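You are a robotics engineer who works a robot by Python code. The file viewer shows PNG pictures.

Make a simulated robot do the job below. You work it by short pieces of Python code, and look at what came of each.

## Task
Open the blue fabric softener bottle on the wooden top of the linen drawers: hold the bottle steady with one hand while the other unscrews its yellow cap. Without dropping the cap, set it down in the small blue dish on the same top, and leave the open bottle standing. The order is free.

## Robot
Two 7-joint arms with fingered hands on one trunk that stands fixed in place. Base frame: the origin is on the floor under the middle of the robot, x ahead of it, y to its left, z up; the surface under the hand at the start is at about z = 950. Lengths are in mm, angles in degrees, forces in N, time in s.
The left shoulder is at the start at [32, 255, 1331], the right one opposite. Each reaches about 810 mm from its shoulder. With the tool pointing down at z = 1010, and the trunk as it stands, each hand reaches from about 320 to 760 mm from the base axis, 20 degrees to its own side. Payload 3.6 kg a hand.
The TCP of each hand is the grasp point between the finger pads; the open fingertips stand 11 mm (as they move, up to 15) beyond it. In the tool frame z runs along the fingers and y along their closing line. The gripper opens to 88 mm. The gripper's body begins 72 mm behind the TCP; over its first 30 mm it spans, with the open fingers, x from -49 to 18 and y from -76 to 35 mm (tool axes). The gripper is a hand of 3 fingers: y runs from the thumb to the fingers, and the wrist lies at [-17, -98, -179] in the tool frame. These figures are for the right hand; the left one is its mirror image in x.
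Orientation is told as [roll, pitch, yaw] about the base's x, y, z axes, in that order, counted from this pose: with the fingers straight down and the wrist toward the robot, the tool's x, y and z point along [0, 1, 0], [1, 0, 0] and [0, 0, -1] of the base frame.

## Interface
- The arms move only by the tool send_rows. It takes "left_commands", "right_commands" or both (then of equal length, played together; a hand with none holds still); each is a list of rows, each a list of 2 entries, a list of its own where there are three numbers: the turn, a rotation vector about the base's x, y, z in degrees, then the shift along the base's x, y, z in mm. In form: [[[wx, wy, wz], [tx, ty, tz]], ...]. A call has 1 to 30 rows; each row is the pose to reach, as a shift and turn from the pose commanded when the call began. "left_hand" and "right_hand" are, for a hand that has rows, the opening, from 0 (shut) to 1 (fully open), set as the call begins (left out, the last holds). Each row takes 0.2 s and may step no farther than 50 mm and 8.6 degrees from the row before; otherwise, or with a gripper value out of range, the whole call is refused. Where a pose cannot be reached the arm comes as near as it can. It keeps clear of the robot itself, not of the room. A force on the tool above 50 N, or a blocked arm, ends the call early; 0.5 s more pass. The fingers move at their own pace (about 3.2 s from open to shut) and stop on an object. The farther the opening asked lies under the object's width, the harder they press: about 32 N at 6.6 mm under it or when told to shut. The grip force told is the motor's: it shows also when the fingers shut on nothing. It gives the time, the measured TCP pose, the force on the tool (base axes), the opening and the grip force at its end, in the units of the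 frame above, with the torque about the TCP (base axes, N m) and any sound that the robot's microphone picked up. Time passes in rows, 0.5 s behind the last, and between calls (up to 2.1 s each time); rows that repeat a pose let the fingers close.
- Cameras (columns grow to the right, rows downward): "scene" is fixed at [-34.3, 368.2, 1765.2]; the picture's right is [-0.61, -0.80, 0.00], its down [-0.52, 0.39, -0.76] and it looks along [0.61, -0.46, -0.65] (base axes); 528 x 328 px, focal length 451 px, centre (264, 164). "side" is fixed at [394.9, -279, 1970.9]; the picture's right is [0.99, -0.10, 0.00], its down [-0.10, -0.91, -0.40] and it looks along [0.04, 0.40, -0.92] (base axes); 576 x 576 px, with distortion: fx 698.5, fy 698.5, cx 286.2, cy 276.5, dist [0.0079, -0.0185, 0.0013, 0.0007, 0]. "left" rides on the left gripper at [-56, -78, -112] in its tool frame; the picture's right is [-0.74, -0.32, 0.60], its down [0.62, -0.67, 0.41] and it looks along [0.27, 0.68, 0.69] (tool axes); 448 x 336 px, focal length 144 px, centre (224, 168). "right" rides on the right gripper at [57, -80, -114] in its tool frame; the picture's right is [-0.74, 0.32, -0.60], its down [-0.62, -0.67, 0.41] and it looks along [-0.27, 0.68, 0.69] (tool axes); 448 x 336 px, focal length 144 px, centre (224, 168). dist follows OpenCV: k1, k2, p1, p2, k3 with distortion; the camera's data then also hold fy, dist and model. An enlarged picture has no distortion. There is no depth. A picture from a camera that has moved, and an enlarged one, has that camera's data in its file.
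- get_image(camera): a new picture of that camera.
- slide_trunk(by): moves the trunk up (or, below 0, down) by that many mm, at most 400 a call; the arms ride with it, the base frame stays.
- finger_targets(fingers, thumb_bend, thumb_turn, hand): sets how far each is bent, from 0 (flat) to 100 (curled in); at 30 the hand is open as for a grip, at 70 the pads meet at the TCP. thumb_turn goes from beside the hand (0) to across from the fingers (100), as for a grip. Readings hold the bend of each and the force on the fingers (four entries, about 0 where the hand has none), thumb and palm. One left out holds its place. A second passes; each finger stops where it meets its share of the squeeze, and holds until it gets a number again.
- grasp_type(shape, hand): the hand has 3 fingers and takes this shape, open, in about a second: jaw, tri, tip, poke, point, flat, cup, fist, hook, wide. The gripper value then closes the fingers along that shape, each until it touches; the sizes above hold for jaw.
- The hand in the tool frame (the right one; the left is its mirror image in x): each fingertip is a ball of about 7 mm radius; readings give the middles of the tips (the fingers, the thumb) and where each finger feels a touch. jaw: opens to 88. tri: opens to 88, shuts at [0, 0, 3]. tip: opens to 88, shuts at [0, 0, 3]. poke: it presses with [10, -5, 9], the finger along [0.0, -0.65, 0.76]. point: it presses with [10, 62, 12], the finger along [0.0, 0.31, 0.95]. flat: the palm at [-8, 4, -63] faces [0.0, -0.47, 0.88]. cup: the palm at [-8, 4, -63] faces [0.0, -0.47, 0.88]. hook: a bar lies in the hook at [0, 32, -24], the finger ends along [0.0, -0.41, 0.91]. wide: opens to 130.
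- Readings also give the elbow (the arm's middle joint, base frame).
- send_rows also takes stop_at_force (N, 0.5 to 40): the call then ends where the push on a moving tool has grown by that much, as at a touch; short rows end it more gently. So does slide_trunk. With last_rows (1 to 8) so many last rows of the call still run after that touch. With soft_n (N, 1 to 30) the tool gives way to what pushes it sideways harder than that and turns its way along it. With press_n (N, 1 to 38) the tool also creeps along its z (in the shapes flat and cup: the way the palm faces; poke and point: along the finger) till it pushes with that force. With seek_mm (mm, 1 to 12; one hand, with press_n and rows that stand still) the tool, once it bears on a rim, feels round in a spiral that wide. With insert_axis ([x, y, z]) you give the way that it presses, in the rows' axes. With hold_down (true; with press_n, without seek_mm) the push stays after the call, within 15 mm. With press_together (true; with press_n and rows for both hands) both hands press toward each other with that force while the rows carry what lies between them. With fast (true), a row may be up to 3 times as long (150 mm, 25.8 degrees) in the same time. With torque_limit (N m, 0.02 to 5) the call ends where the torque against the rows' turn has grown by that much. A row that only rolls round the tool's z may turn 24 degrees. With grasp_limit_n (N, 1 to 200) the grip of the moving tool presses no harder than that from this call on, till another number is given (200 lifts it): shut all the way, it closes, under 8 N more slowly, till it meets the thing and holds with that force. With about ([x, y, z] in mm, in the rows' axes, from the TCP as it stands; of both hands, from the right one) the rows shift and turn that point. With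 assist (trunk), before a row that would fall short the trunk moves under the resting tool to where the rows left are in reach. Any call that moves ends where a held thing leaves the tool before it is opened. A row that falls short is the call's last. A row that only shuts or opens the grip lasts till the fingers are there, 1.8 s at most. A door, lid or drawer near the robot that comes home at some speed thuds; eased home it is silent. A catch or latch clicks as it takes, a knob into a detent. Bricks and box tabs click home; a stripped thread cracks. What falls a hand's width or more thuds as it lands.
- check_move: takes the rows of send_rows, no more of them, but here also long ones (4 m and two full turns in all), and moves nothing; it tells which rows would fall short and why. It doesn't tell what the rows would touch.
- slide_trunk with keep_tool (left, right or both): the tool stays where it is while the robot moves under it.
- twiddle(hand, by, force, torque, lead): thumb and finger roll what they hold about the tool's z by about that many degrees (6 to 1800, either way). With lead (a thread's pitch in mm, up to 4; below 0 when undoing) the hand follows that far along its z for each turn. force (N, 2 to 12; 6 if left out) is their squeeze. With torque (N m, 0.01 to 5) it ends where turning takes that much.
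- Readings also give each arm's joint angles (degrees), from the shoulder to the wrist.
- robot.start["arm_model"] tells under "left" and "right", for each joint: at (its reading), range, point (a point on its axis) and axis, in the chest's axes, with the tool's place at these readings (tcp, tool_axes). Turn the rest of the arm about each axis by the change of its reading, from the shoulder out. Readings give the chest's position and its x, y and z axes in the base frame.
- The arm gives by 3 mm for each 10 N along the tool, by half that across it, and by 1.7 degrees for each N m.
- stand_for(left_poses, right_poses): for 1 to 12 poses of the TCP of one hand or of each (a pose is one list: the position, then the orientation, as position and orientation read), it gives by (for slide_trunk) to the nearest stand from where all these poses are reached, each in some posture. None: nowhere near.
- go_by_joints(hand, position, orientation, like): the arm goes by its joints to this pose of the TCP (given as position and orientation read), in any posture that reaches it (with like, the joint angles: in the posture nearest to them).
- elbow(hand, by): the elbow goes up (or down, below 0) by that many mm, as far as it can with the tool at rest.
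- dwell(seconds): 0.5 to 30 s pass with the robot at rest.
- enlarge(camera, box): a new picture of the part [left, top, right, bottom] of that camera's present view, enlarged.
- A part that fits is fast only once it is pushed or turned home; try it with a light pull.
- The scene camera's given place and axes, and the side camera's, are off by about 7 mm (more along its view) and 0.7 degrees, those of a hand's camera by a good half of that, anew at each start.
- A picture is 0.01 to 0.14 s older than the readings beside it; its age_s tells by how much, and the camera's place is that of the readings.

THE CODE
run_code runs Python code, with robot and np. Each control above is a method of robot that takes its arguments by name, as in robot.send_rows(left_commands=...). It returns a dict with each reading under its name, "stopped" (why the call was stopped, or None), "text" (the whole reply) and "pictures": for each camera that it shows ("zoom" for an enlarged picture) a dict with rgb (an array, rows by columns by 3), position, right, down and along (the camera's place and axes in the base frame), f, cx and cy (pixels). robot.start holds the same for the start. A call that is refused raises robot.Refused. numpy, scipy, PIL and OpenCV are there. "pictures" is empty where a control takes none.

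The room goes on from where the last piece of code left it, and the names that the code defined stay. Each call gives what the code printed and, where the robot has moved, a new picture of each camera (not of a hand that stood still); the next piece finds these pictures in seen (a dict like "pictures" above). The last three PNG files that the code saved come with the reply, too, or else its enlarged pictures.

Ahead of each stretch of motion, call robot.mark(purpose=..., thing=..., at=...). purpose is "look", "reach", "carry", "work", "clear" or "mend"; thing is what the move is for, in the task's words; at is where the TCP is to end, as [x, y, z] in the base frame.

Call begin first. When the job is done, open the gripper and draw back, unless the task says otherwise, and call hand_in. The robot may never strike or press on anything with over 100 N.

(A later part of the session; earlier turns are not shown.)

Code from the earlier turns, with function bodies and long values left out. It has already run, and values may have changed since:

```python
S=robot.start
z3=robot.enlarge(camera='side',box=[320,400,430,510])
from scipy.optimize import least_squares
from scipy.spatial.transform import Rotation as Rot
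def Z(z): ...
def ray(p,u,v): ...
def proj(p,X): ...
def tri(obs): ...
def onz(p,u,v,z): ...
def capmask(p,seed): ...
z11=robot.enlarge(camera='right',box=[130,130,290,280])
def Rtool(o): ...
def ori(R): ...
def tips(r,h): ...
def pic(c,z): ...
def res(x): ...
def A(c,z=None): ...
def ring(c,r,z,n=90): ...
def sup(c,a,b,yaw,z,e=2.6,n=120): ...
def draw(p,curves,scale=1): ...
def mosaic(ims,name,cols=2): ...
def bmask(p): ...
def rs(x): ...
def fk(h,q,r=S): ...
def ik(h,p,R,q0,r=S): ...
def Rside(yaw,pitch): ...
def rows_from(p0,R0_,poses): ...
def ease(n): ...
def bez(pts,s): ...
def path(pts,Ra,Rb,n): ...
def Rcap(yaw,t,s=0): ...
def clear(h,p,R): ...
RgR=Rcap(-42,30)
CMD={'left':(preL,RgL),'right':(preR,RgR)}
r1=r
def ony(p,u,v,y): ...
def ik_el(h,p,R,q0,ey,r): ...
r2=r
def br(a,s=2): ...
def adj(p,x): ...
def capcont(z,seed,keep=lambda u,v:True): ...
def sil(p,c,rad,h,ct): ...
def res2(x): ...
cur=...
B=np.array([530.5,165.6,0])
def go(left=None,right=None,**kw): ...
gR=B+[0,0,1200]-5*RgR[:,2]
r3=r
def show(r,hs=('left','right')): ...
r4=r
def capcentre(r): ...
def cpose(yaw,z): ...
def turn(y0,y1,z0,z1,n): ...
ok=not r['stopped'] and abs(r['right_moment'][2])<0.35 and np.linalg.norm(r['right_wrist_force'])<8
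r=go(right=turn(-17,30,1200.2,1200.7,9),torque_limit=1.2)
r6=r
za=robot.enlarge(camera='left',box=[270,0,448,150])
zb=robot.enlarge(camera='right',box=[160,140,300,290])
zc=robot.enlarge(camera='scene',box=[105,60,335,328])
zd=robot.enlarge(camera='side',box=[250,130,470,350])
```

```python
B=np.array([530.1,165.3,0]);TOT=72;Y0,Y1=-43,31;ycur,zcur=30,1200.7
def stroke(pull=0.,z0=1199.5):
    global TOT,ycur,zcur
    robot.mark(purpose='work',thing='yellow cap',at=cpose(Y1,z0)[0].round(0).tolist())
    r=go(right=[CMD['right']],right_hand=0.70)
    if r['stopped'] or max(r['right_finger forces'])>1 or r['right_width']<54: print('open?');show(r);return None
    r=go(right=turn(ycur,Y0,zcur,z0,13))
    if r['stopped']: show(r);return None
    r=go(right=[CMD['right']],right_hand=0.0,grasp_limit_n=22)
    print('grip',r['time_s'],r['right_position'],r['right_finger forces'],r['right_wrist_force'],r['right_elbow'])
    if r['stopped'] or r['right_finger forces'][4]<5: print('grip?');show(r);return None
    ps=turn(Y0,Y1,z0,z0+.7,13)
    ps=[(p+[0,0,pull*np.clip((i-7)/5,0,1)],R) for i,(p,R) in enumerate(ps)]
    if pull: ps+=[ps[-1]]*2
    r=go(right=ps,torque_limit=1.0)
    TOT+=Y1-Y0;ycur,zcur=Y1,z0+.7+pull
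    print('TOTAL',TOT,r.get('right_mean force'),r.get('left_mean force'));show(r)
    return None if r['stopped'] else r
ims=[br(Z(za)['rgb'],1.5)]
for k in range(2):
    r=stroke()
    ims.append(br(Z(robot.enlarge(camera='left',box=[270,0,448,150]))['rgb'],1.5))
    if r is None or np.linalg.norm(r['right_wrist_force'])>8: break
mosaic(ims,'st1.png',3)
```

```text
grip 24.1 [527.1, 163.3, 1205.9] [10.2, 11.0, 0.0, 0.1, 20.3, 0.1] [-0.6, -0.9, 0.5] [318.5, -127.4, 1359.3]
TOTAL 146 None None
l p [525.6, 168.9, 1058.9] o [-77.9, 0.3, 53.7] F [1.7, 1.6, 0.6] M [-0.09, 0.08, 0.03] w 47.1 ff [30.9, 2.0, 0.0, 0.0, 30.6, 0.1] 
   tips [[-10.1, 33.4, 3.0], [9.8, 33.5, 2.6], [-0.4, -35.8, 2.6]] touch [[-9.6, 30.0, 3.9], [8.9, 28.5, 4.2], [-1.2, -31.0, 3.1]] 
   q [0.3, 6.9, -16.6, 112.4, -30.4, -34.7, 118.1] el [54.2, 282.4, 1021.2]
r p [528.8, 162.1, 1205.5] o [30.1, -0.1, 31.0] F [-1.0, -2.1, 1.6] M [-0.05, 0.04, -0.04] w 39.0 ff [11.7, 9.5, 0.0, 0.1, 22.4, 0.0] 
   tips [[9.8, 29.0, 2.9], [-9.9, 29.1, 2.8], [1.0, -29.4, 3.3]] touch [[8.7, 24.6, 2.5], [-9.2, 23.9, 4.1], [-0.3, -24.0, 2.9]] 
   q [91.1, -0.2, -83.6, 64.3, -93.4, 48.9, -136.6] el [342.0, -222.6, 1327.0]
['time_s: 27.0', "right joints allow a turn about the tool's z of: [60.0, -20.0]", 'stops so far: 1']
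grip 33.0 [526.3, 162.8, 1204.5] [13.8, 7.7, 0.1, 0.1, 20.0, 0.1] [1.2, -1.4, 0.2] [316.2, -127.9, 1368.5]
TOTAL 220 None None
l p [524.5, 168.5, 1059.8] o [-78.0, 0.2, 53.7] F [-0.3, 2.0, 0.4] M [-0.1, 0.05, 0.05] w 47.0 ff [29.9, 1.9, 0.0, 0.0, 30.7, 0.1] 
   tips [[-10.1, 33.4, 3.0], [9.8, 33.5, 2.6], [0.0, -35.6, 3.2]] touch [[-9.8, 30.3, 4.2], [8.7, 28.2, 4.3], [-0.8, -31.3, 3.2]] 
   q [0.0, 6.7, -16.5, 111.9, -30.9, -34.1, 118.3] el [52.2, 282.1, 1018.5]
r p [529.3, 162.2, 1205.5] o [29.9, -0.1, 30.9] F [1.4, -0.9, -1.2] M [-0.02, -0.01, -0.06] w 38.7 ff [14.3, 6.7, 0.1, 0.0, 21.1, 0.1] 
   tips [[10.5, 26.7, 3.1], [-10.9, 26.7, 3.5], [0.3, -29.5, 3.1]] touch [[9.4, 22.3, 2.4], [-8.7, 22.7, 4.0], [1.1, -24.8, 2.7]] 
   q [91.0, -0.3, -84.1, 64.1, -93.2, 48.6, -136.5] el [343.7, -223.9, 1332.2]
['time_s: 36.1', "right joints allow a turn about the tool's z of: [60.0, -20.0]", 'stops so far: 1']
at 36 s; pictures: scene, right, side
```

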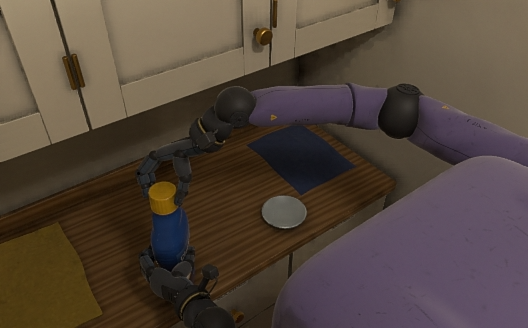

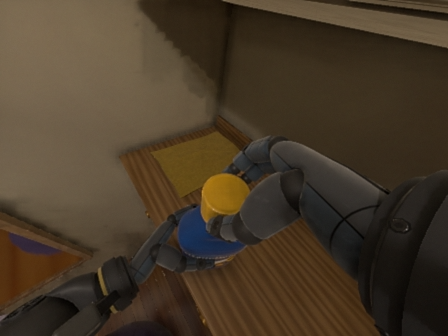

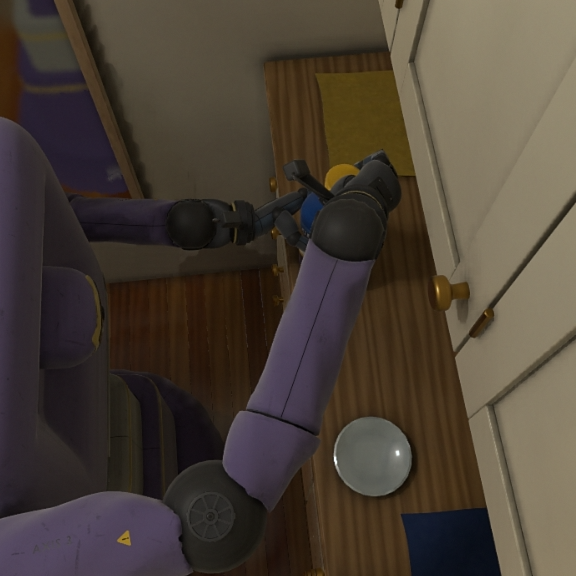

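```python
B=np.array([530.1,164.9,0])
r=stroke(pull=3.0,z0=1200.5)
ims.append(br(Z(robot.enlarge(camera='left',box=[270,0,448,150]))['rgb'],1.5))
mosaic(ims,'st2.png',2)
```

```text
grip 41.8 [527.0, 162.7, 1205.9] [14.8, 7.4, 0.0, 0.1, 20.3, 0.0] [1.2, -1.2, 1.7] [317.9, -132.6, 1360.9]
TOTAL 294 [0.1, -0.37, 0.25] [0.08, -0.28, -0.04]
l p [525.4, 166.9, 1060.8] o [-78.0, 0.3, 53.7] F [0.3, -0.1, 0.8] M [-0.1, 0.05, 0.04] w 46.8 ff [29.0, 2.0, 0.0, 0.0, 31.0, 0.0] 
   tips [[-10.1, 33.4, 3.0], [9.8, 33.5, 2.6], [0.0, -35.6, 3.2]] touch [[-9.5, 30.9, 4.1], [8.3, 28.6, 4.1], [-1.2, -31.6, 3.3]] 
   q [0.2, 6.7, -16.6, 112.1, -30.6, -34.3, 118.2] el [50.9, 282.5, 1019.5]
r p [530.0, 161.6, 1209.6] o [30.3, -0.2, 31.2] F [1.1, 0.0, -0.2] M [0.0, 0.02, -0.02] w 38.9 ff [13.3, 8.2, 0.0, 0.1, 21.5, 0.1] 
   tips [[9.9, 26.3, 2.7], [-10.1, 27.0, 2.9], [-0.8, -30.6, 2.4]] touch [[9.0, 23.4, 2.8], [-7.5, 23.5, 4.5], [0.3, -25.3, 2.5]] 
   q [90.5, -0.3, -82.2, 64.0, -94.1, 49.8, -137.0] el [345.0, -222.6, 1326.4]
['time_s: 45.0', "right joints allow a turn about the tool's z of: [60.0, -20.0]", 'stops so far: 1']
at 45 s; pictures: scene, right, side, st2.png
```

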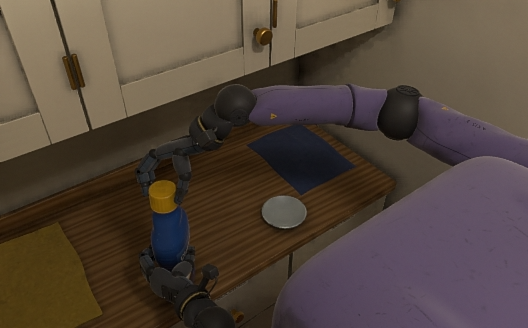

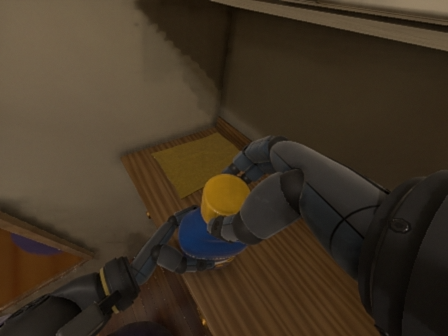

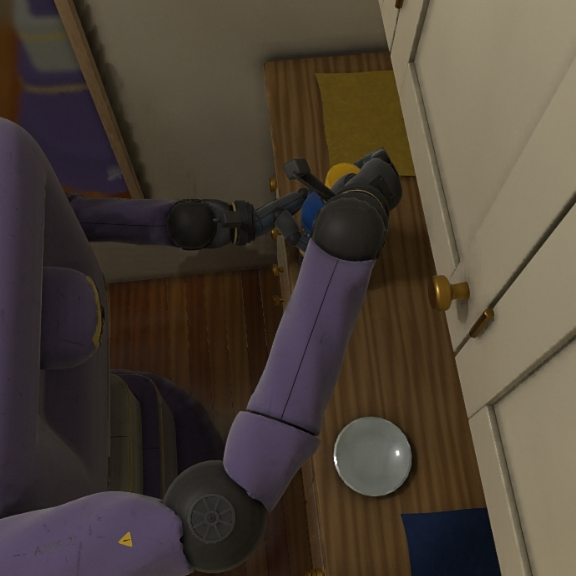

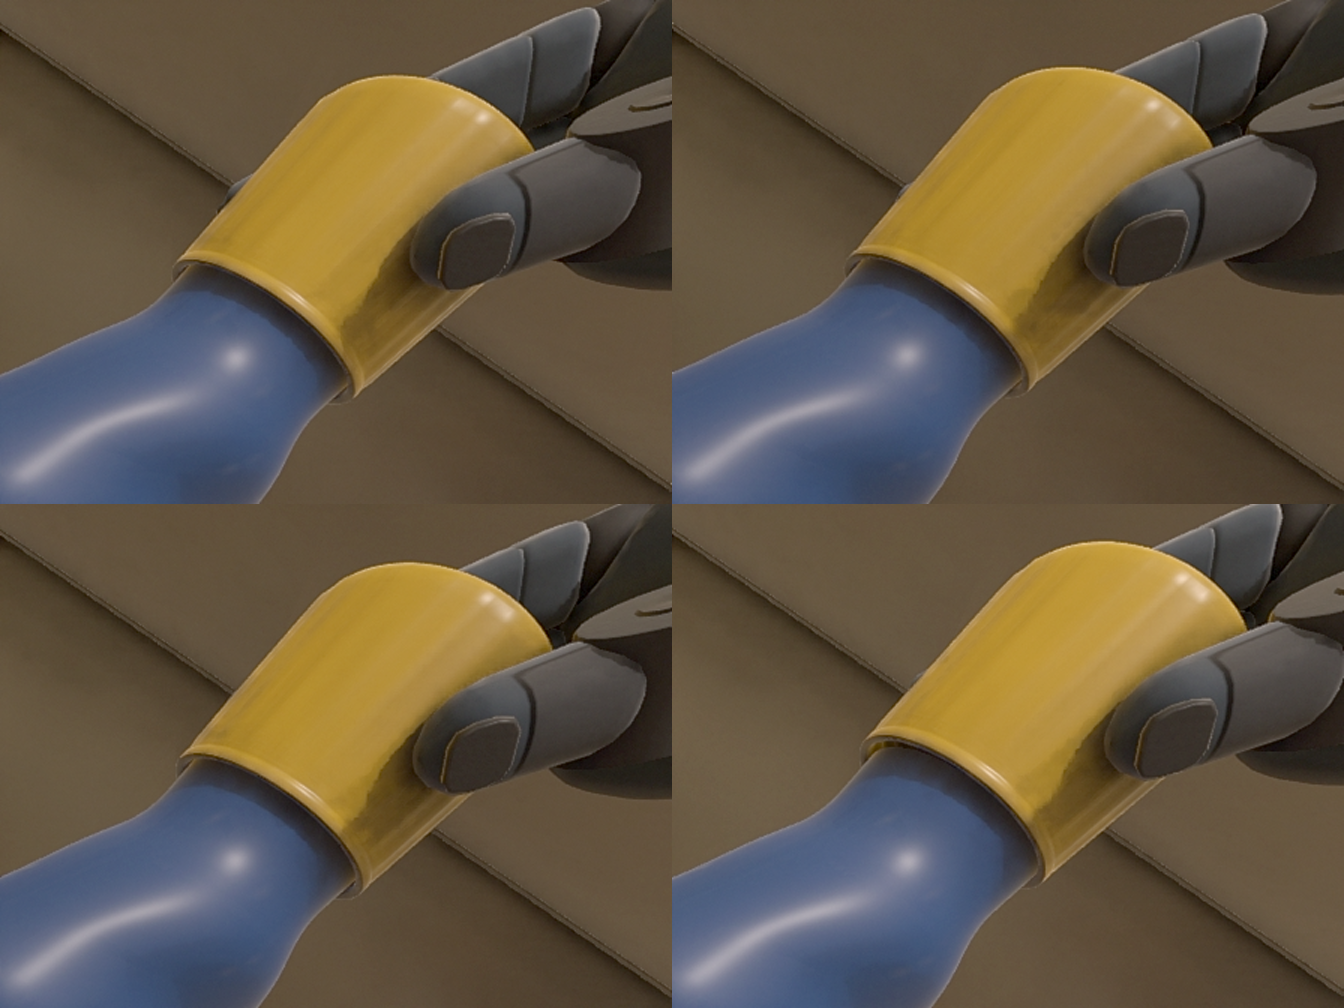

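```python
ps=[cpose(31-14*np.clip((dz-10)/30,0,1),zcur+dz) for dz in np.linspace(5,40,8)]
for p,R in ps: print(clear('right',p,R).round(0))
ck=robot.check_move(right_commands=rows_from(*CMD['right'],ps))['text'];print(ck)
if ck.startswith('every'):
    robot.mark(purpose='carry',thing='yellow cap',at=ps[-1][0].round(0).tolist())
    r=go(right=ps,stop_at_force=6);show(r);r7=r
    za=robot.enlarge(camera='left',box=[248,0,448,150]);zc=robot.enlarge(camera='scene',box=[115,140,225,250]);zb=robot.enlarge(camera='right',box=[160,140,300,290])
    mosaic([br(Z(z)['rgb'],1.5) for z in (za,zc,zb)],'lift.png',2)
```

```text
[ 21.  71. 247.  19.]
[ 19.  68. 252.  19.]
[ 22.  69. 257.  19.]
[ 24.  71. 262.  19.]
[ 28.  73. 267.  20.]
[ 28.  76. 272.  22.]
[ 24.  79. 277.  25.]
[ 20.  83. 282.  28.]
every row is in reach
right fingertips at the last pose, as now bent (base frame): [[552.0, 180.0, 1252.0], [557.0, 163.0, 1242.0], [500.0, 154.0, 1246.0]]
l p [525.4, 166.8, 1060.8] o [-78.0, 0.3, 53.7] F [0.8, -0.4, 0.1] M [-0.09, 0.03, 0.01] w 46.8 ff [28.7, 2.1, 0.1, 0.1, 30.8, 0.1] 
   tips [[-10.1, 33.4, 3.0], [9.8, 33.5, 2.6], [0.0, -35.6, 3.2]] touch [[-10.5, 29.5, 3.6], [8.9, 28.3, 4.4], [-1.0, -31.2, 3.1]] 
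   q [0.2, 6.7, -16.6, 112.1, -30.6, -34.3, 118.2] el [50.9, 282.5, 1019.5]
r p [530.0, 161.2, 1249.8] o [29.9, 0.0, 17.2] F [0.3, 0.1, 0.3] M [-0.03, -0.01, -0.02] w 38.1 ff [14.8, 7.1, 0.0, 0.0, 21.7, 0.0] 
   tips [[9.9, 26.3, 2.7], [-10.1, 27.0, 2.9], [0.5, -30.1, 2.2]] touch [[7.6, 23.4, 3.0], [-8.0, 21.8, 3.8], [0.7, -25.3, 3.4]] 
   q [97.8, 0.6, -85.5, 71.1, -104.1, 53.3, -110.8] el [341.7, -232.7, 1366.6]
['time_s: 47.0', "right joints allow a turn about the tool's z of: [60.0, -30.0]", 'stops so far: 1']
at 47 s; pictures: scene, right, side, lift.png
```

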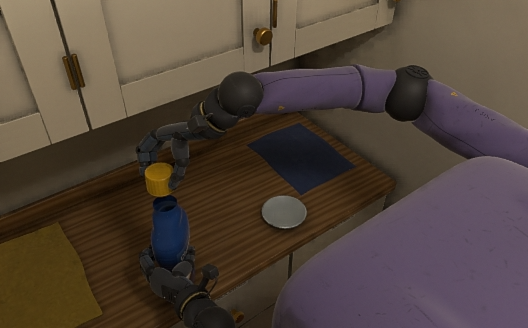

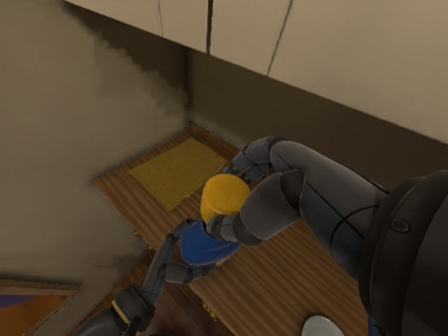

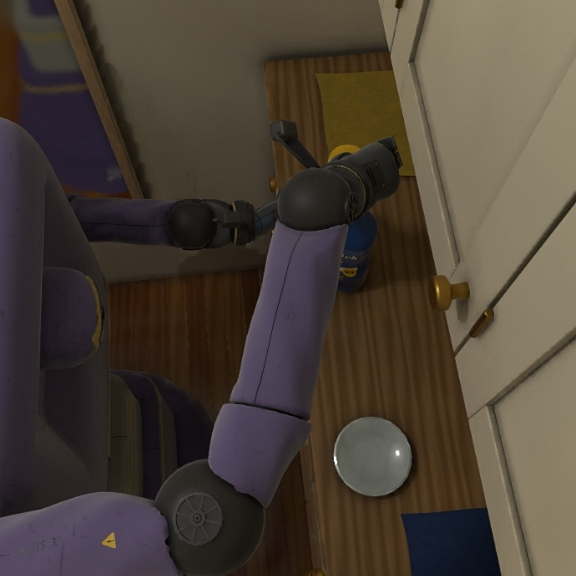

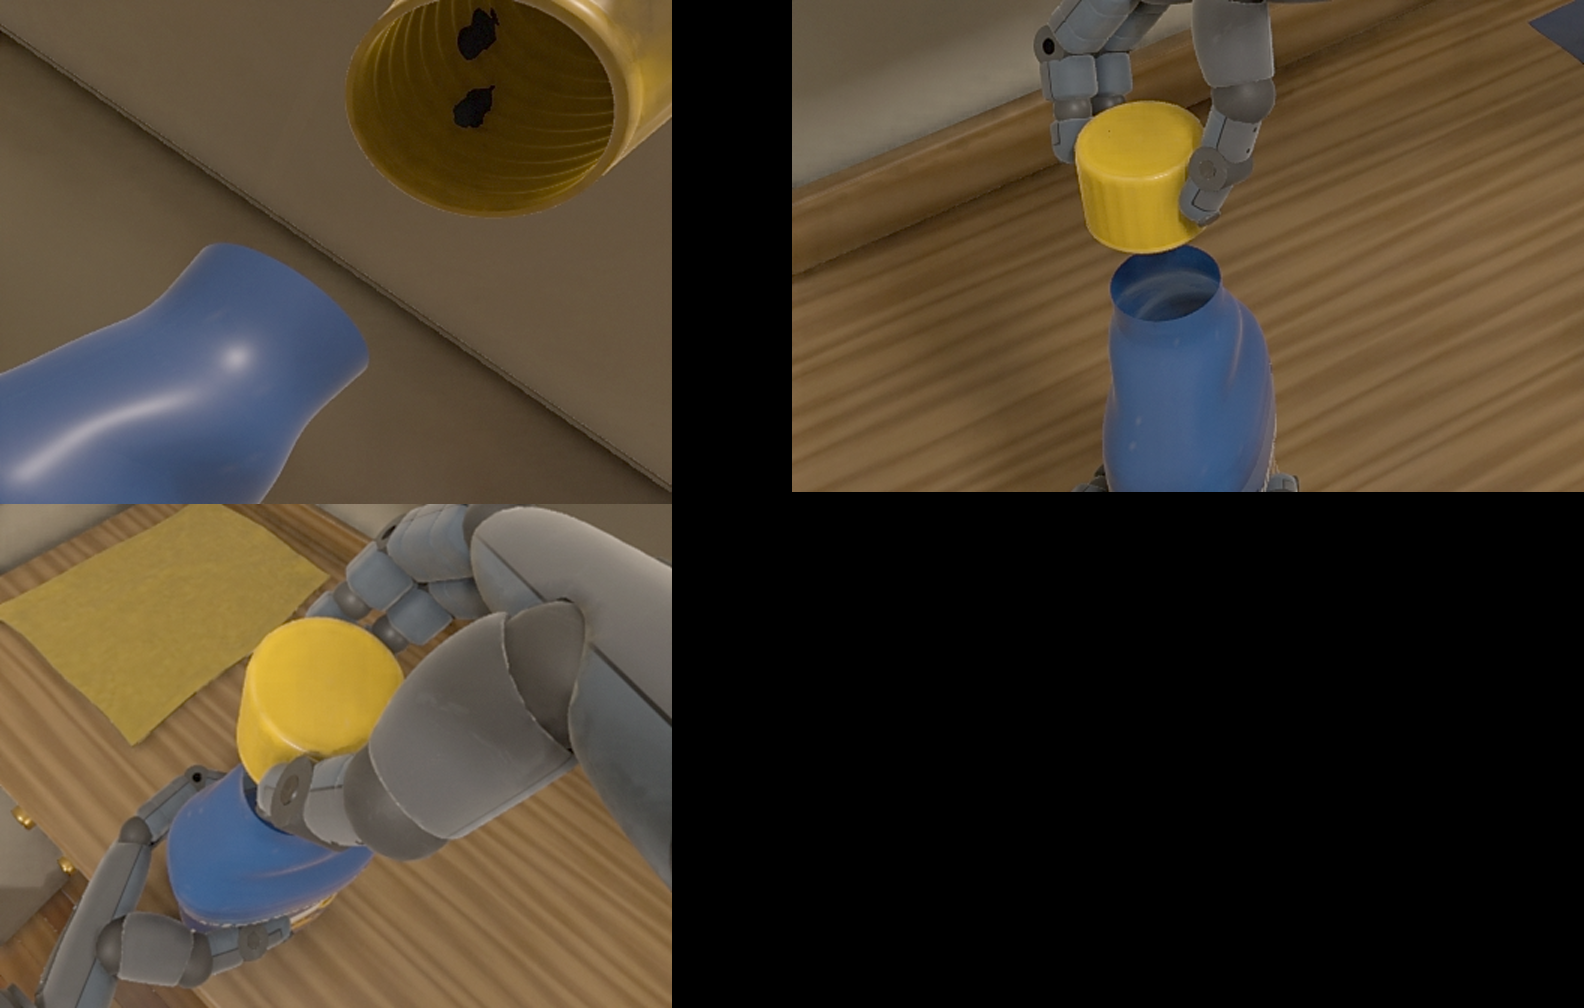

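```python
zd1=robot.enlarge(camera='scene',box=[245,187,325,237]);zd2=robot.enlarge(camera='left',box=[280,230,448,336])
qa=np.array(r7['right_joint angles']);p0,Ra=CMD['right']
D=np.array([546.,-136.,0])
# compare IK models with what the arm did so far
def ikw(h,p,R,q0,W,r):
    q=q0.copy()
    for it in range(6):
        pp,RR,_=fk(h,q,r);e=np.r_[p-pp,3*np.degrees(Rot.from_matrix(R@RR.T).as_rotvec())];J=np.zeros((6,7))
        for i in range(7):
            q2=q.copy();q2[i]+=.01;p2,R2,_=fk(h,q2,r);J[:,i]=np.r_[p2-pp,3*np.degrees(Rot.from_matrix(R2@RR.T).as_rotvec())]/.01
        q=q+W*(np.linalg.pinv(J*W)@e)
    return q
segs=[('left',S,r1),('right',S,r1),('right',r1,r2),('right',r2,r3),('left',r2,r3),('right',r4,r6),('right',r6,r7)]
for h,a,b in segs:
    q=np.array(a[h+'_joint angles']);pa,Raa,_=fk(h,q);pb,Rb,pt=fk(h,np.array(b[h+'_joint angles']))
    for p,R in path([pa,pb],Raa,Rb,8): q=ikw(h,p,R,q,np.ones(7),S)
    print(h,'pred',fk(h,q)[2][3].round(0),'real',pt[3].round(0))
for yaw in (10,-15,-35,-55):
    Rd=Rcap(yaw,30);pd=D+[0,0,1010]-5*Rd[:,2];q=qa.copy();els=[]
    for p,R in path([p0,[510,20,1240],pd+[-5,20,110],pd],Ra,Rd,18):
        q,e=ik('right',p,R,q,r7);els.append(fk('right',q,r7)[2][3])
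    print(yaw,q.round(0),np.array(els)[::2,1].round(0),els[-1].round(0))
for yaw,ey in ((0,-320),(-20,-320),(-20,-290)):
    Rd=Rcap(yaw,30);pd=D+[0,0,1010]-5*Rd[:,2]
    qb,e=ik_el('right',pd,Rd,np.array([30,15,-30,90,-110,70,-70.]),ey,r7);print(yaw,ey,qb,e)
    for s in np.linspace(0,1,11):
        p,R,pts=fk('right',qa+(qb-qa)*s,r7);print('  ',p.round(0),pts[3].round(0),clear('right',p,R).round(0),ori(R).round(0))
```

```text
left pred [ 170.  491. 1179.] real [ 166.  511. 1211.]
right pred [ 326. -343. 1395.] real [ 321. -346. 1409.]
right pred [ 326. -155. 1371.] real [ 323. -156. 1394.]
right pred [ 318. -132. 1366.] real [ 318. -132. 1366.]
left pred [  38.  225. 1019.] real [  51.  283. 1020.]
right pred [ 344. -226. 1337.] real [ 344. -225. 1335.]
right pred [ 341. -229. 1374.] real [ 342. -229. 1366.]
10 [  74.   43.  -95.   89. -112.   27. -125.] [-236. -271. -316. -364. -405. -432. -445. -448. -447.] [ 268. -446. 1252.]
-15 [  71.   42.  -94.  101. -151.   47.  -72.] [-236. -271. -315. -361. -401. -429. -442. -446. -444.] [ 266. -443. 1241.]
-35 [  73.   37.  -98.  103. -158.   67.  -48.] [-236. -270. -312. -356. -392. -416. -426. -425. -420.] [ 284. -418. 1242.]
-55 [  75.   28. -100.  100. -154.   85.  -31.] [-236. -269. -309. -347. -377. -394. -397. -391. -381.] [ 307. -377. 1244.]
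0 -320 [  26.67   13.7   -16.23   94.88 -147.7    69.77 -150.61] 2.648611246081383e-13
   [ 527.  161. 1252.] [ 343. -228. 1365.] [ 20.  83. 285.  27.] [30. -0. 17.]
   [ 519.  160. 1238.] [ 345. -236. 1330.] [ 35.  80. 272.  12.] [32. -0. 20.]
   [ 517.  153. 1227.] [ 344. -244. 1295.] [ 46.  76. 260.   4.] [35. -1. 22.]
   [ 520.  139. 1214.] [ 338. -252. 1260.] [ 49.  73. 248.   1.] [37. -2. 22.]
   [ 527.  120. 1199.] [ 328. -261. 1225.] [ 54.  75. 234.  11.] [38. -3. 22.]
   [ 537.   93. 1181.] [ 313. -270. 1192.] [ 64.  85. 216.  36.] [39. -3. 20.]
   [ 547.   60. 1157.] [ 295. -280. 1161.] [ 76. 106. 192.  53.] [40. -4. 17.]
   [ 555.   20. 1127.] [ 273. -290. 1132.] [ 95. 137. 163.  82.] [39. -4. 13.]
   [ 560.  -27. 1093.] [ 247. -300. 1107.] [121. 176. 128. 129.] [37. -3.  9.]
   [ 557.  -80. 1055.] [ 218. -310. 1084.] [151. 221.  89. 185.] [34. -2.  5.]
   [ 546. -138. 1014.] [ 186. -320. 1066.] [185. 269.  48. 241.] [30. -0. -0.]
-20 -320 [  27.43   20.22  -29.77  101.61 -164.     69.32 -115.46] 1.3683872746459287
   [ 527.  161. 1252.] [ 343. -228. 1365.] [ 20.  83. 285.  27.] [30. -0. 17.]
   [ 524.  154. 1231.] [ 346. -239. 1330.] [ 39.  81. 264.  13.] [32.  0. 17.]
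   [ 525.  143. 1212.] [ 344. -251. 1294.] [ 50.  82. 244.   8.] [34.  1. 17.]
   [ 529.  127. 1193.] [ 338. -262. 1259.] [ 59.  86. 225.  15.] [36.  1. 15.]
   [ 535.  107. 1173.] [ 327. -274. 1225.] [ 72.  96. 205.  28.] [38.  0. 12.]
   [ 542.   80. 1152.] [ 312. -286. 1192.] [ 87. 111. 184.  39.] [39.  0.  9.]
   [ 550.   48. 1127.] [ 293. -298. 1162.] [104. 133. 159.  62.] [39.  0.  4.]
   [ 555.   10. 1101.] [ 270. -311. 1134.] [125. 160. 133. 102.] [38.  1. -1.]
   [ 557.  -34. 1072.] [ 244. -323. 1110.] [149. 192. 104. 144.] [36.  1. -7.]
   [ 554.  -84. 1043.] [ 215. -336. 1090.] [175. 226.  75. 188.] [ 34.   1. -13.]
   [ 545. -139. 1014.] [ 184. -348. 1073.] [203. 263.  48. 231.] [ 30.   0. -20.]
-20 -290 [  26.79   19.02  -28.1   101.45 -164.     69.69 -117.39] 2.5240701474329104
   [ 527.  161. 1252.] [ 343. -228. 1365.] [ 20.  83. 285.  27.] [30. -0. 17.]
   [ 523.  155. 1232.] [ 346. -239. 1330.] [ 39.  82. 265.  12.] [32.  0. 18.]
   [ 524.  145. 1213.] [ 344. -249. 1294.] [ 50.  82. 246.   7.] [34.  0. 17.]
   [ 527.  130. 1195.] [ 337. -260. 1258.] [ 59.  86. 227.  13.] [36.  0. 16.]
   [ 533.  110. 1176.] [ 327. -272. 1224.] [ 72.  95. 208.  26.] [38.  0. 13.]
   [ 541.   84. 1155.] [ 312. -283. 1191.] [ 86. 110. 187.  37.] [39.  0.  9.]
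   [ 549.   51. 1131.] [ 292. -295. 1160.] [103. 131. 163.  60.] [39.  0.  5.]
   [ 555.   12. 1104.] [ 269. -307. 1132.] [123. 158. 136.  99.] [38.  0. -1.]
   [ 557.  -32. 1075.] [ 243. -319. 1108.] [147. 190. 107. 142.] [37.  1. -7.]
   [ 555.  -83. 1045.] [ 214. -331. 1087.] [174. 225.  77. 187.] [ 34.   1. -13.]
   [ 546. -139. 1015.] [ 182. -343. 1070.] [202. 263.  47. 231.] [ 30.   1. -19.]
at 47 s; pictures: 087_zoom.png, 088_zoom.png
```

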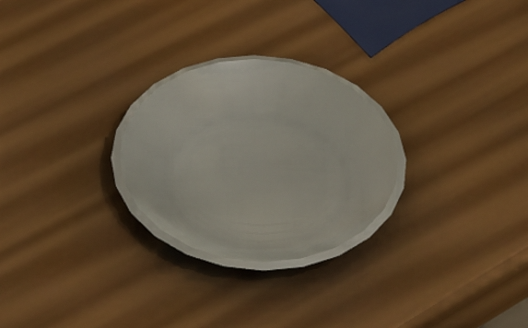

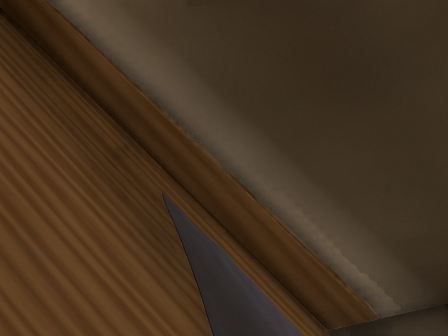

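```python
def worst_elbow(h,p,R,r):
    s=1 if h=='left' else -1
    sh=np.array([32,255*s,1331.]);w=p+R@np.array([17*s,-98,-179.]);d=np.linalg.norm(w-sh);ax=(w-sh)/d
    a=(313.5**2-289.5**2+d*d)/(2*d);rad=np.sqrt(max(313.5**2-a*a,0))
    return sh[1]+a*ax[1]+s*rad*np.sqrt(1-ax[1]**2)
print('dish',tri([(A('scene',zd1),258.5,161),(A('side',z3),275,295),(A('right',z11),118,185)]))
YD=-66;D=np.array([546.,-136.,0])
c0=B+[0,0,zcur+40];c1=D+[0,0,1000]
ps=[]
for s in ease(22):
    cc=bez([c0,[522,50,1240],D+[0,10,1110],c1],s);R=Rcap(17+(YD-17)*(1-(1-s)**1.6),30);ps.append((cc-5*R[:,2],R))
q=qa.copy()
for p,R in ps:
    q,e=ik('right',p,R,q,r7)
    print(p.round(0),ori(R)[2].round(0),clear('right',p,R).round(0),round(worst_elbow('right',p,R,r7)),q.round(0),round(e,1))
Rd=ps[-1][1]
print(robot.check_move(right_commands=rows_from(*CMD['right'],ps+[(ps[-1][0]-[0,0,35],Rd)]))['text'])
```

```text
dish (array([ 543.6, -135.4,  965.1]), [0.8, 1.0, 1.4])
[ 530.  156. 1248.] 14.0 [ 22.  84. 282.  27.] -232 [  98.    1.  -86.   72. -106.   54. -107.] 0.0
[ 530.  147. 1247.] 11.0 [ 24.  86. 281.  28.] -241 [  98.    3.  -87.   76. -109.   55. -100.] 0.0
[ 529.  135. 1245.] 7.0 [ 27.  89. 279.  32.] -251 [  99.    5.  -88.   80. -113.   57.  -93.] 0.0
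[ 529.  121. 1242.] 2.0 [ 32.  93. 276.  35.] -261 [  99.    7.  -89.   84. -117.   59.  -86.] 0.0
[ 528.  104. 1238.] -3.0 [ 38.  98. 271.  45.] -272 [  99.    9.  -90.   88. -120.   63.  -79.] 0.0
[ 528.   85. 1231.] -9.0 [ 46. 102. 264.  57.] -283 [  99.   11.  -91.   92. -123.   67.  -71.] 0.0
[ 529.   64. 1222.] -15.0 [ 55. 105. 256.  68.] -293 [  99.   13.  -92.   95. -126.   71.  -64.] 0.0
[ 529.   42. 1211.] -21.0 [ 67. 110. 245.  82.] -304 [  99.   14.  -93.   98. -129.   75.  -58.] 0.0
[ 530.   19. 1198.] -27.0 [ 79. 117. 231.  97.] -313 [  98.   16.  -94.  101. -131.   79.  -52.] 0.0
[ 532.   -4. 1183.] -33.0 [ 94. 126. 216. 113.] -323 [  96.   18.  -95.  103. -133.   82.  -47.] 0.0
[ 533.  -27. 1166.] -39.0 [107. 137. 200. 124.] -331 [  95.   19.  -97.  104. -135.   85.  -42.] 0.0
[ 535.  -48. 1148.] -44.0 [111. 149. 181. 134.] -339 [  93.   21.  -98.  105. -137.   88.  -37.] 0.0
[ 537.  -68. 1129.] -49.0 [118. 160. 163. 144.] -345 [  91.   22. -100.  105. -138.   90.  -34.] 0.0
[ 539.  -85. 1110.] -53.0 [128. 172. 144. 152.] -350 [  90.   22. -101.  104. -140.   91.  -30.] 0.0
[ 540. -100. 1092.] -56.0 [140. 184. 125. 160.] -354 [  88.   23. -102.  103. -141.   92.  -27.] 0.0
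[ 541. -112. 1074.] -59.0 [152. 196. 108. 169.] -356 [  86.   23. -103.  102. -143.   92.  -25.] 0.0
[ 542. -121. 1058.] -62.0 [165. 208.  91. 170.] -357 [  84.   23. -104.  101. -144.   92.  -23.] 0.0
[ 543. -127. 1043.] -63.0 [177. 220.  76. 170.] -357 [  83.   23. -104.   99. -145.   92.  -22.] 0.0
[ 543. -132. 1030.] -65.0 [189. 230.  63. 170.] -356 [  81.   23. -105.   98. -146.   91.  -20.] 0.0
[ 544. -135. 1019.] -65.0 [198. 239.  53. 170.] -355 [  80.   23. -105.   97. -147.   91.  -20.] 0.0
[ 544. -136. 1011.] -66.0 [206. 246.  44. 170.] -354 [  79.   22. -106.   96. -147.   90.  -19.] 0.0
[ 544. -137. 1004.] -66.0 [212. 252.  38. 170.] -353 [  79.   22. -106.   95. -148.   90.  -19.] 0.0
every row is in reach
right fingertips at the last pose, as now bent (base frame): [[562.0, -158.0, 973.0], [546.0, -165.0, 963.0], [531.0, -110.0, 968.0]]
at 47 s; pictures: scene, side
```

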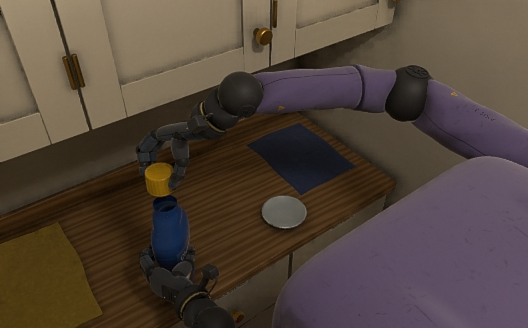

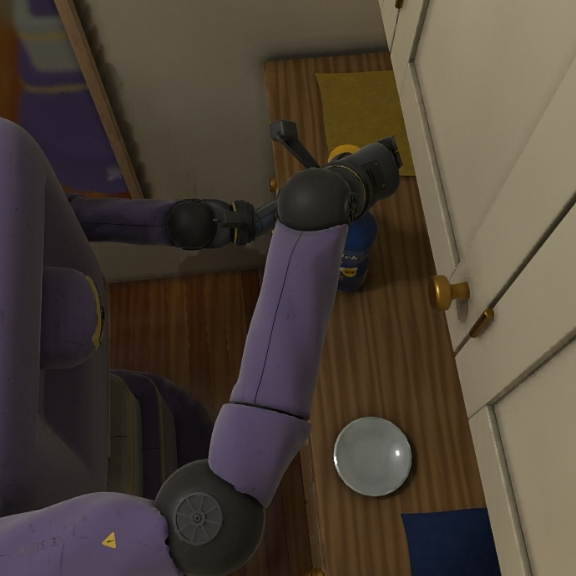

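```python
robot.mark(purpose='carry',thing='yellow cap to the small blue dish',at=[544,-137,975])
r=go(right=ps);show(r);r8=r
za=robot.enlarge(camera='right',box=[160,140,300,290]);zc=robot.enlarge(camera='scene',box=[235,165,335,240]);zb=robot.enlarge(camera='side',box=[310,390,440,520])
cc=[ring(D,55,965),ring(D,24,984),ring(D,24,954)]
mosaic([draw(A('right',za),cc,1.7),draw(A('scene',zc),cc,1.5),draw(A('side',zb),cc,1)],'dish.png',2)
```

```text
l p [525.3, 166.5, 1060.9] o [-78.0, 0.2, 53.7] F [-0.1, 0.9, 0.1] M [-0.07, 0.05, -0.03] w 46.8 ff [28.7, 2.2, 0.0, 0.0, 31.0, 0.0] 
   tips [[-10.1, 33.4, 3.0], [9.8, 33.5, 2.6], [0.0, -35.6, 3.2]] touch [[-9.8, 30.4, 4.0], [8.5, 28.1, 4.2], [-1.3, -31.2, 2.8]] 
   q [0.2, 6.8, -16.6, 112.1, -30.6, -34.3, 118.2] el [50.9, 282.5, 1019.5]
r p [542.0, -138.5, 1005.3] o [30.0, -0.3, -65.7] F [-0.2, 1.0, -0.3] M [0.02, -0.03, 0.02] w 38.2 ff [14.7, 7.2, 0.0, 0.0, 21.7, 0.1] 
   tips [[9.9, 26.3, 2.7], [-10.1, 27.0, 2.9], [0.5, -30.1, 2.2]] touch [[8.1, 23.1, 2.7], [-8.3, 23.8, 4.7], [-0.6, -25.2, 3.2]] 
   q [79.6, 22.4, -107.4, 96.5, -147.4, 90.2, -17.8] el [322.2, -350.4, 1256.4]
['time_s: 52.3', "right joints allow a turn about the tool's z of: [270.0, -40.0]", 'stops so far: 1']
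at 52 s; pictures: scene, right, side, dish.png
```

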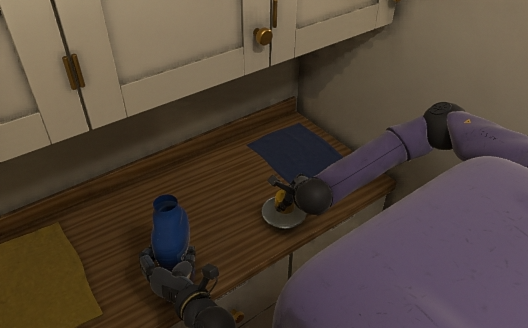

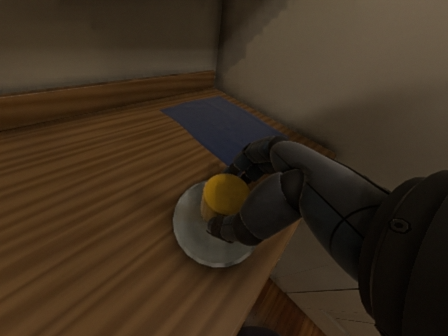

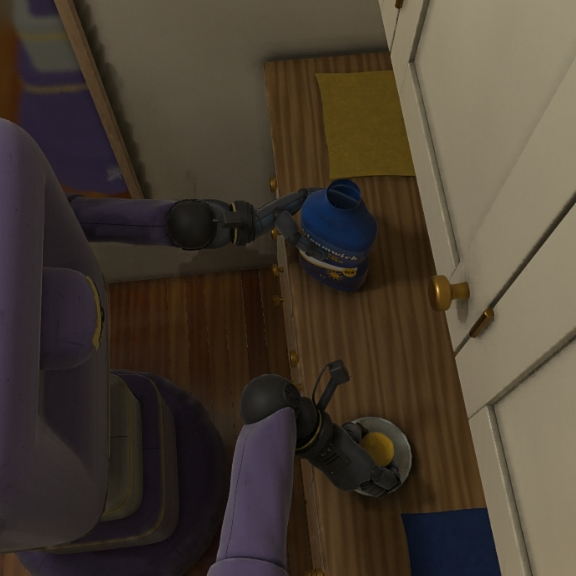

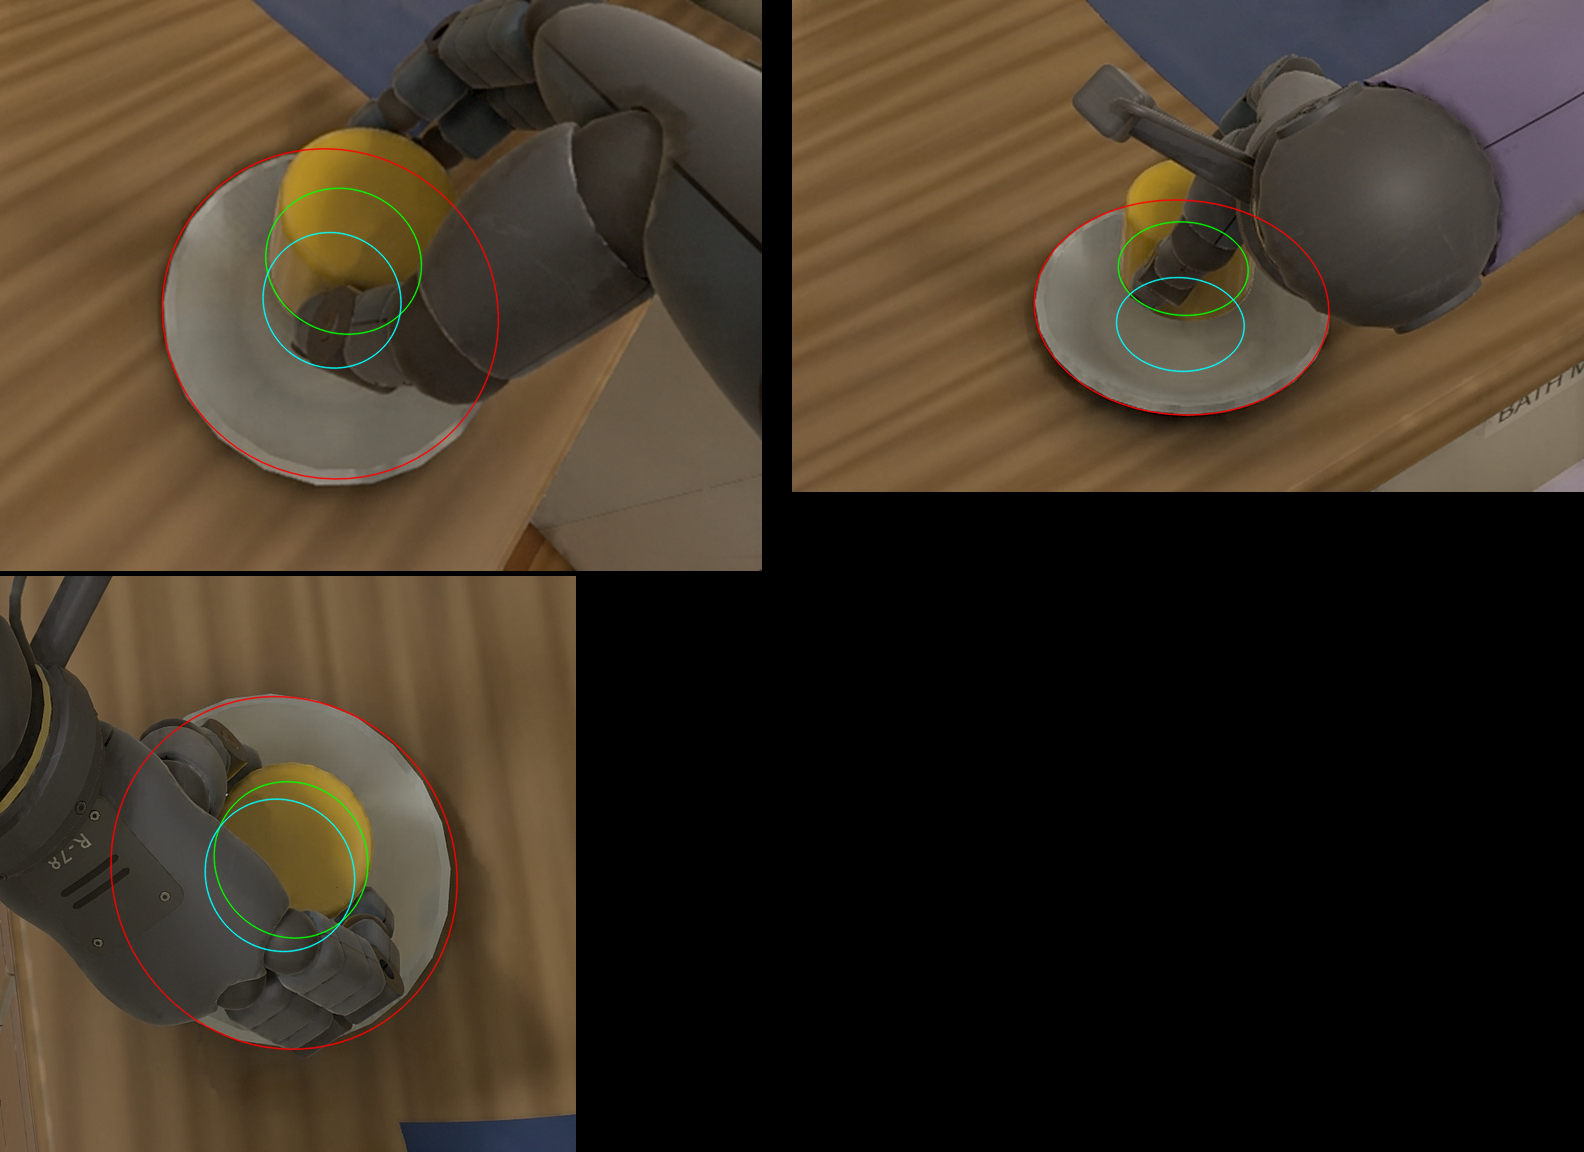

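```python
p0,Rd=CMD['right']
dz=[4,9,14,18,21,24]+list(np.arange(25.5,40,1.5))
r=go(right=[(p0+[-1*min(1,d/15),1*min(1,d/15),-d],Rd) for d in dz],stop_at_force=3.0);show(r);r9=r
za=robot.enlarge(camera='right',box=[160,140,300,290]);zc=robot.enlarge(camera='scene',box=[235,165,335,240]);zb=robot.enlarge(camera='side',box=[310,390,440,520])
mosaic([draw(A('right',za),cc[2:],1.7),draw(A('scene',zc),cc[2:],1.5),draw(A('side',zb),[],1)],'dish2.png',2)
```

```text
l p [525.3, 166.6, 1060.8] o [-78.0, 0.2, 53.7] F [0.1, 0.2, -0.6] M [-0.05, 0.05, -0.01] w 46.8 ff [29.0, 2.3, 0.1, 0.0, 31.3, 0.1] 
   tips [[-10.1, 33.4, 3.0], [9.8, 33.5, 2.6], [0.0, -35.6, 3.2]] touch [[-10.6, 30.2, 4.1], [9.6, 28.8, 3.8], [-1.3, -31.2, 2.5]] 
   q [0.2, 6.8, -16.6, 112.0, -30.6, -34.3, 118.2] el [50.9, 282.5, 1019.5]
r p [540.6, -136.4, 975.1] o [29.9, -0.3, -65.8] F [0.6, -0.1, 2.7] M [0.03, 0.02, 0.02] w 38.2 ff [16.0, 6.6, 0.1, 0.1, 21.9, 0.1] 
   tips [[9.9, 26.3, 2.7], [-10.1, 27.0, 2.9], [1.2, -29.5, 1.7]] touch [[8.8, 23.1, 2.9], [-7.2, 22.4, 3.5], [0.3, -24.8, 3.0]] 
   q [76.7, 20.9, -108.8, 93.1, -149.7, 88.0, -16.4] el [320.5, -339.5, 1240.1]
['time_s: 55.2', "right joints allow a turn about the tool's z of: [270.0, -40.0]", 'stops so far: 1', "stopped in row 12 (right hand): the force on the tool changed by as much as was asked; the commanded pose now lies on the row's line, as far along as the tool got"]
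at 55 s; pictures: scene, right, side, dish2.png
```

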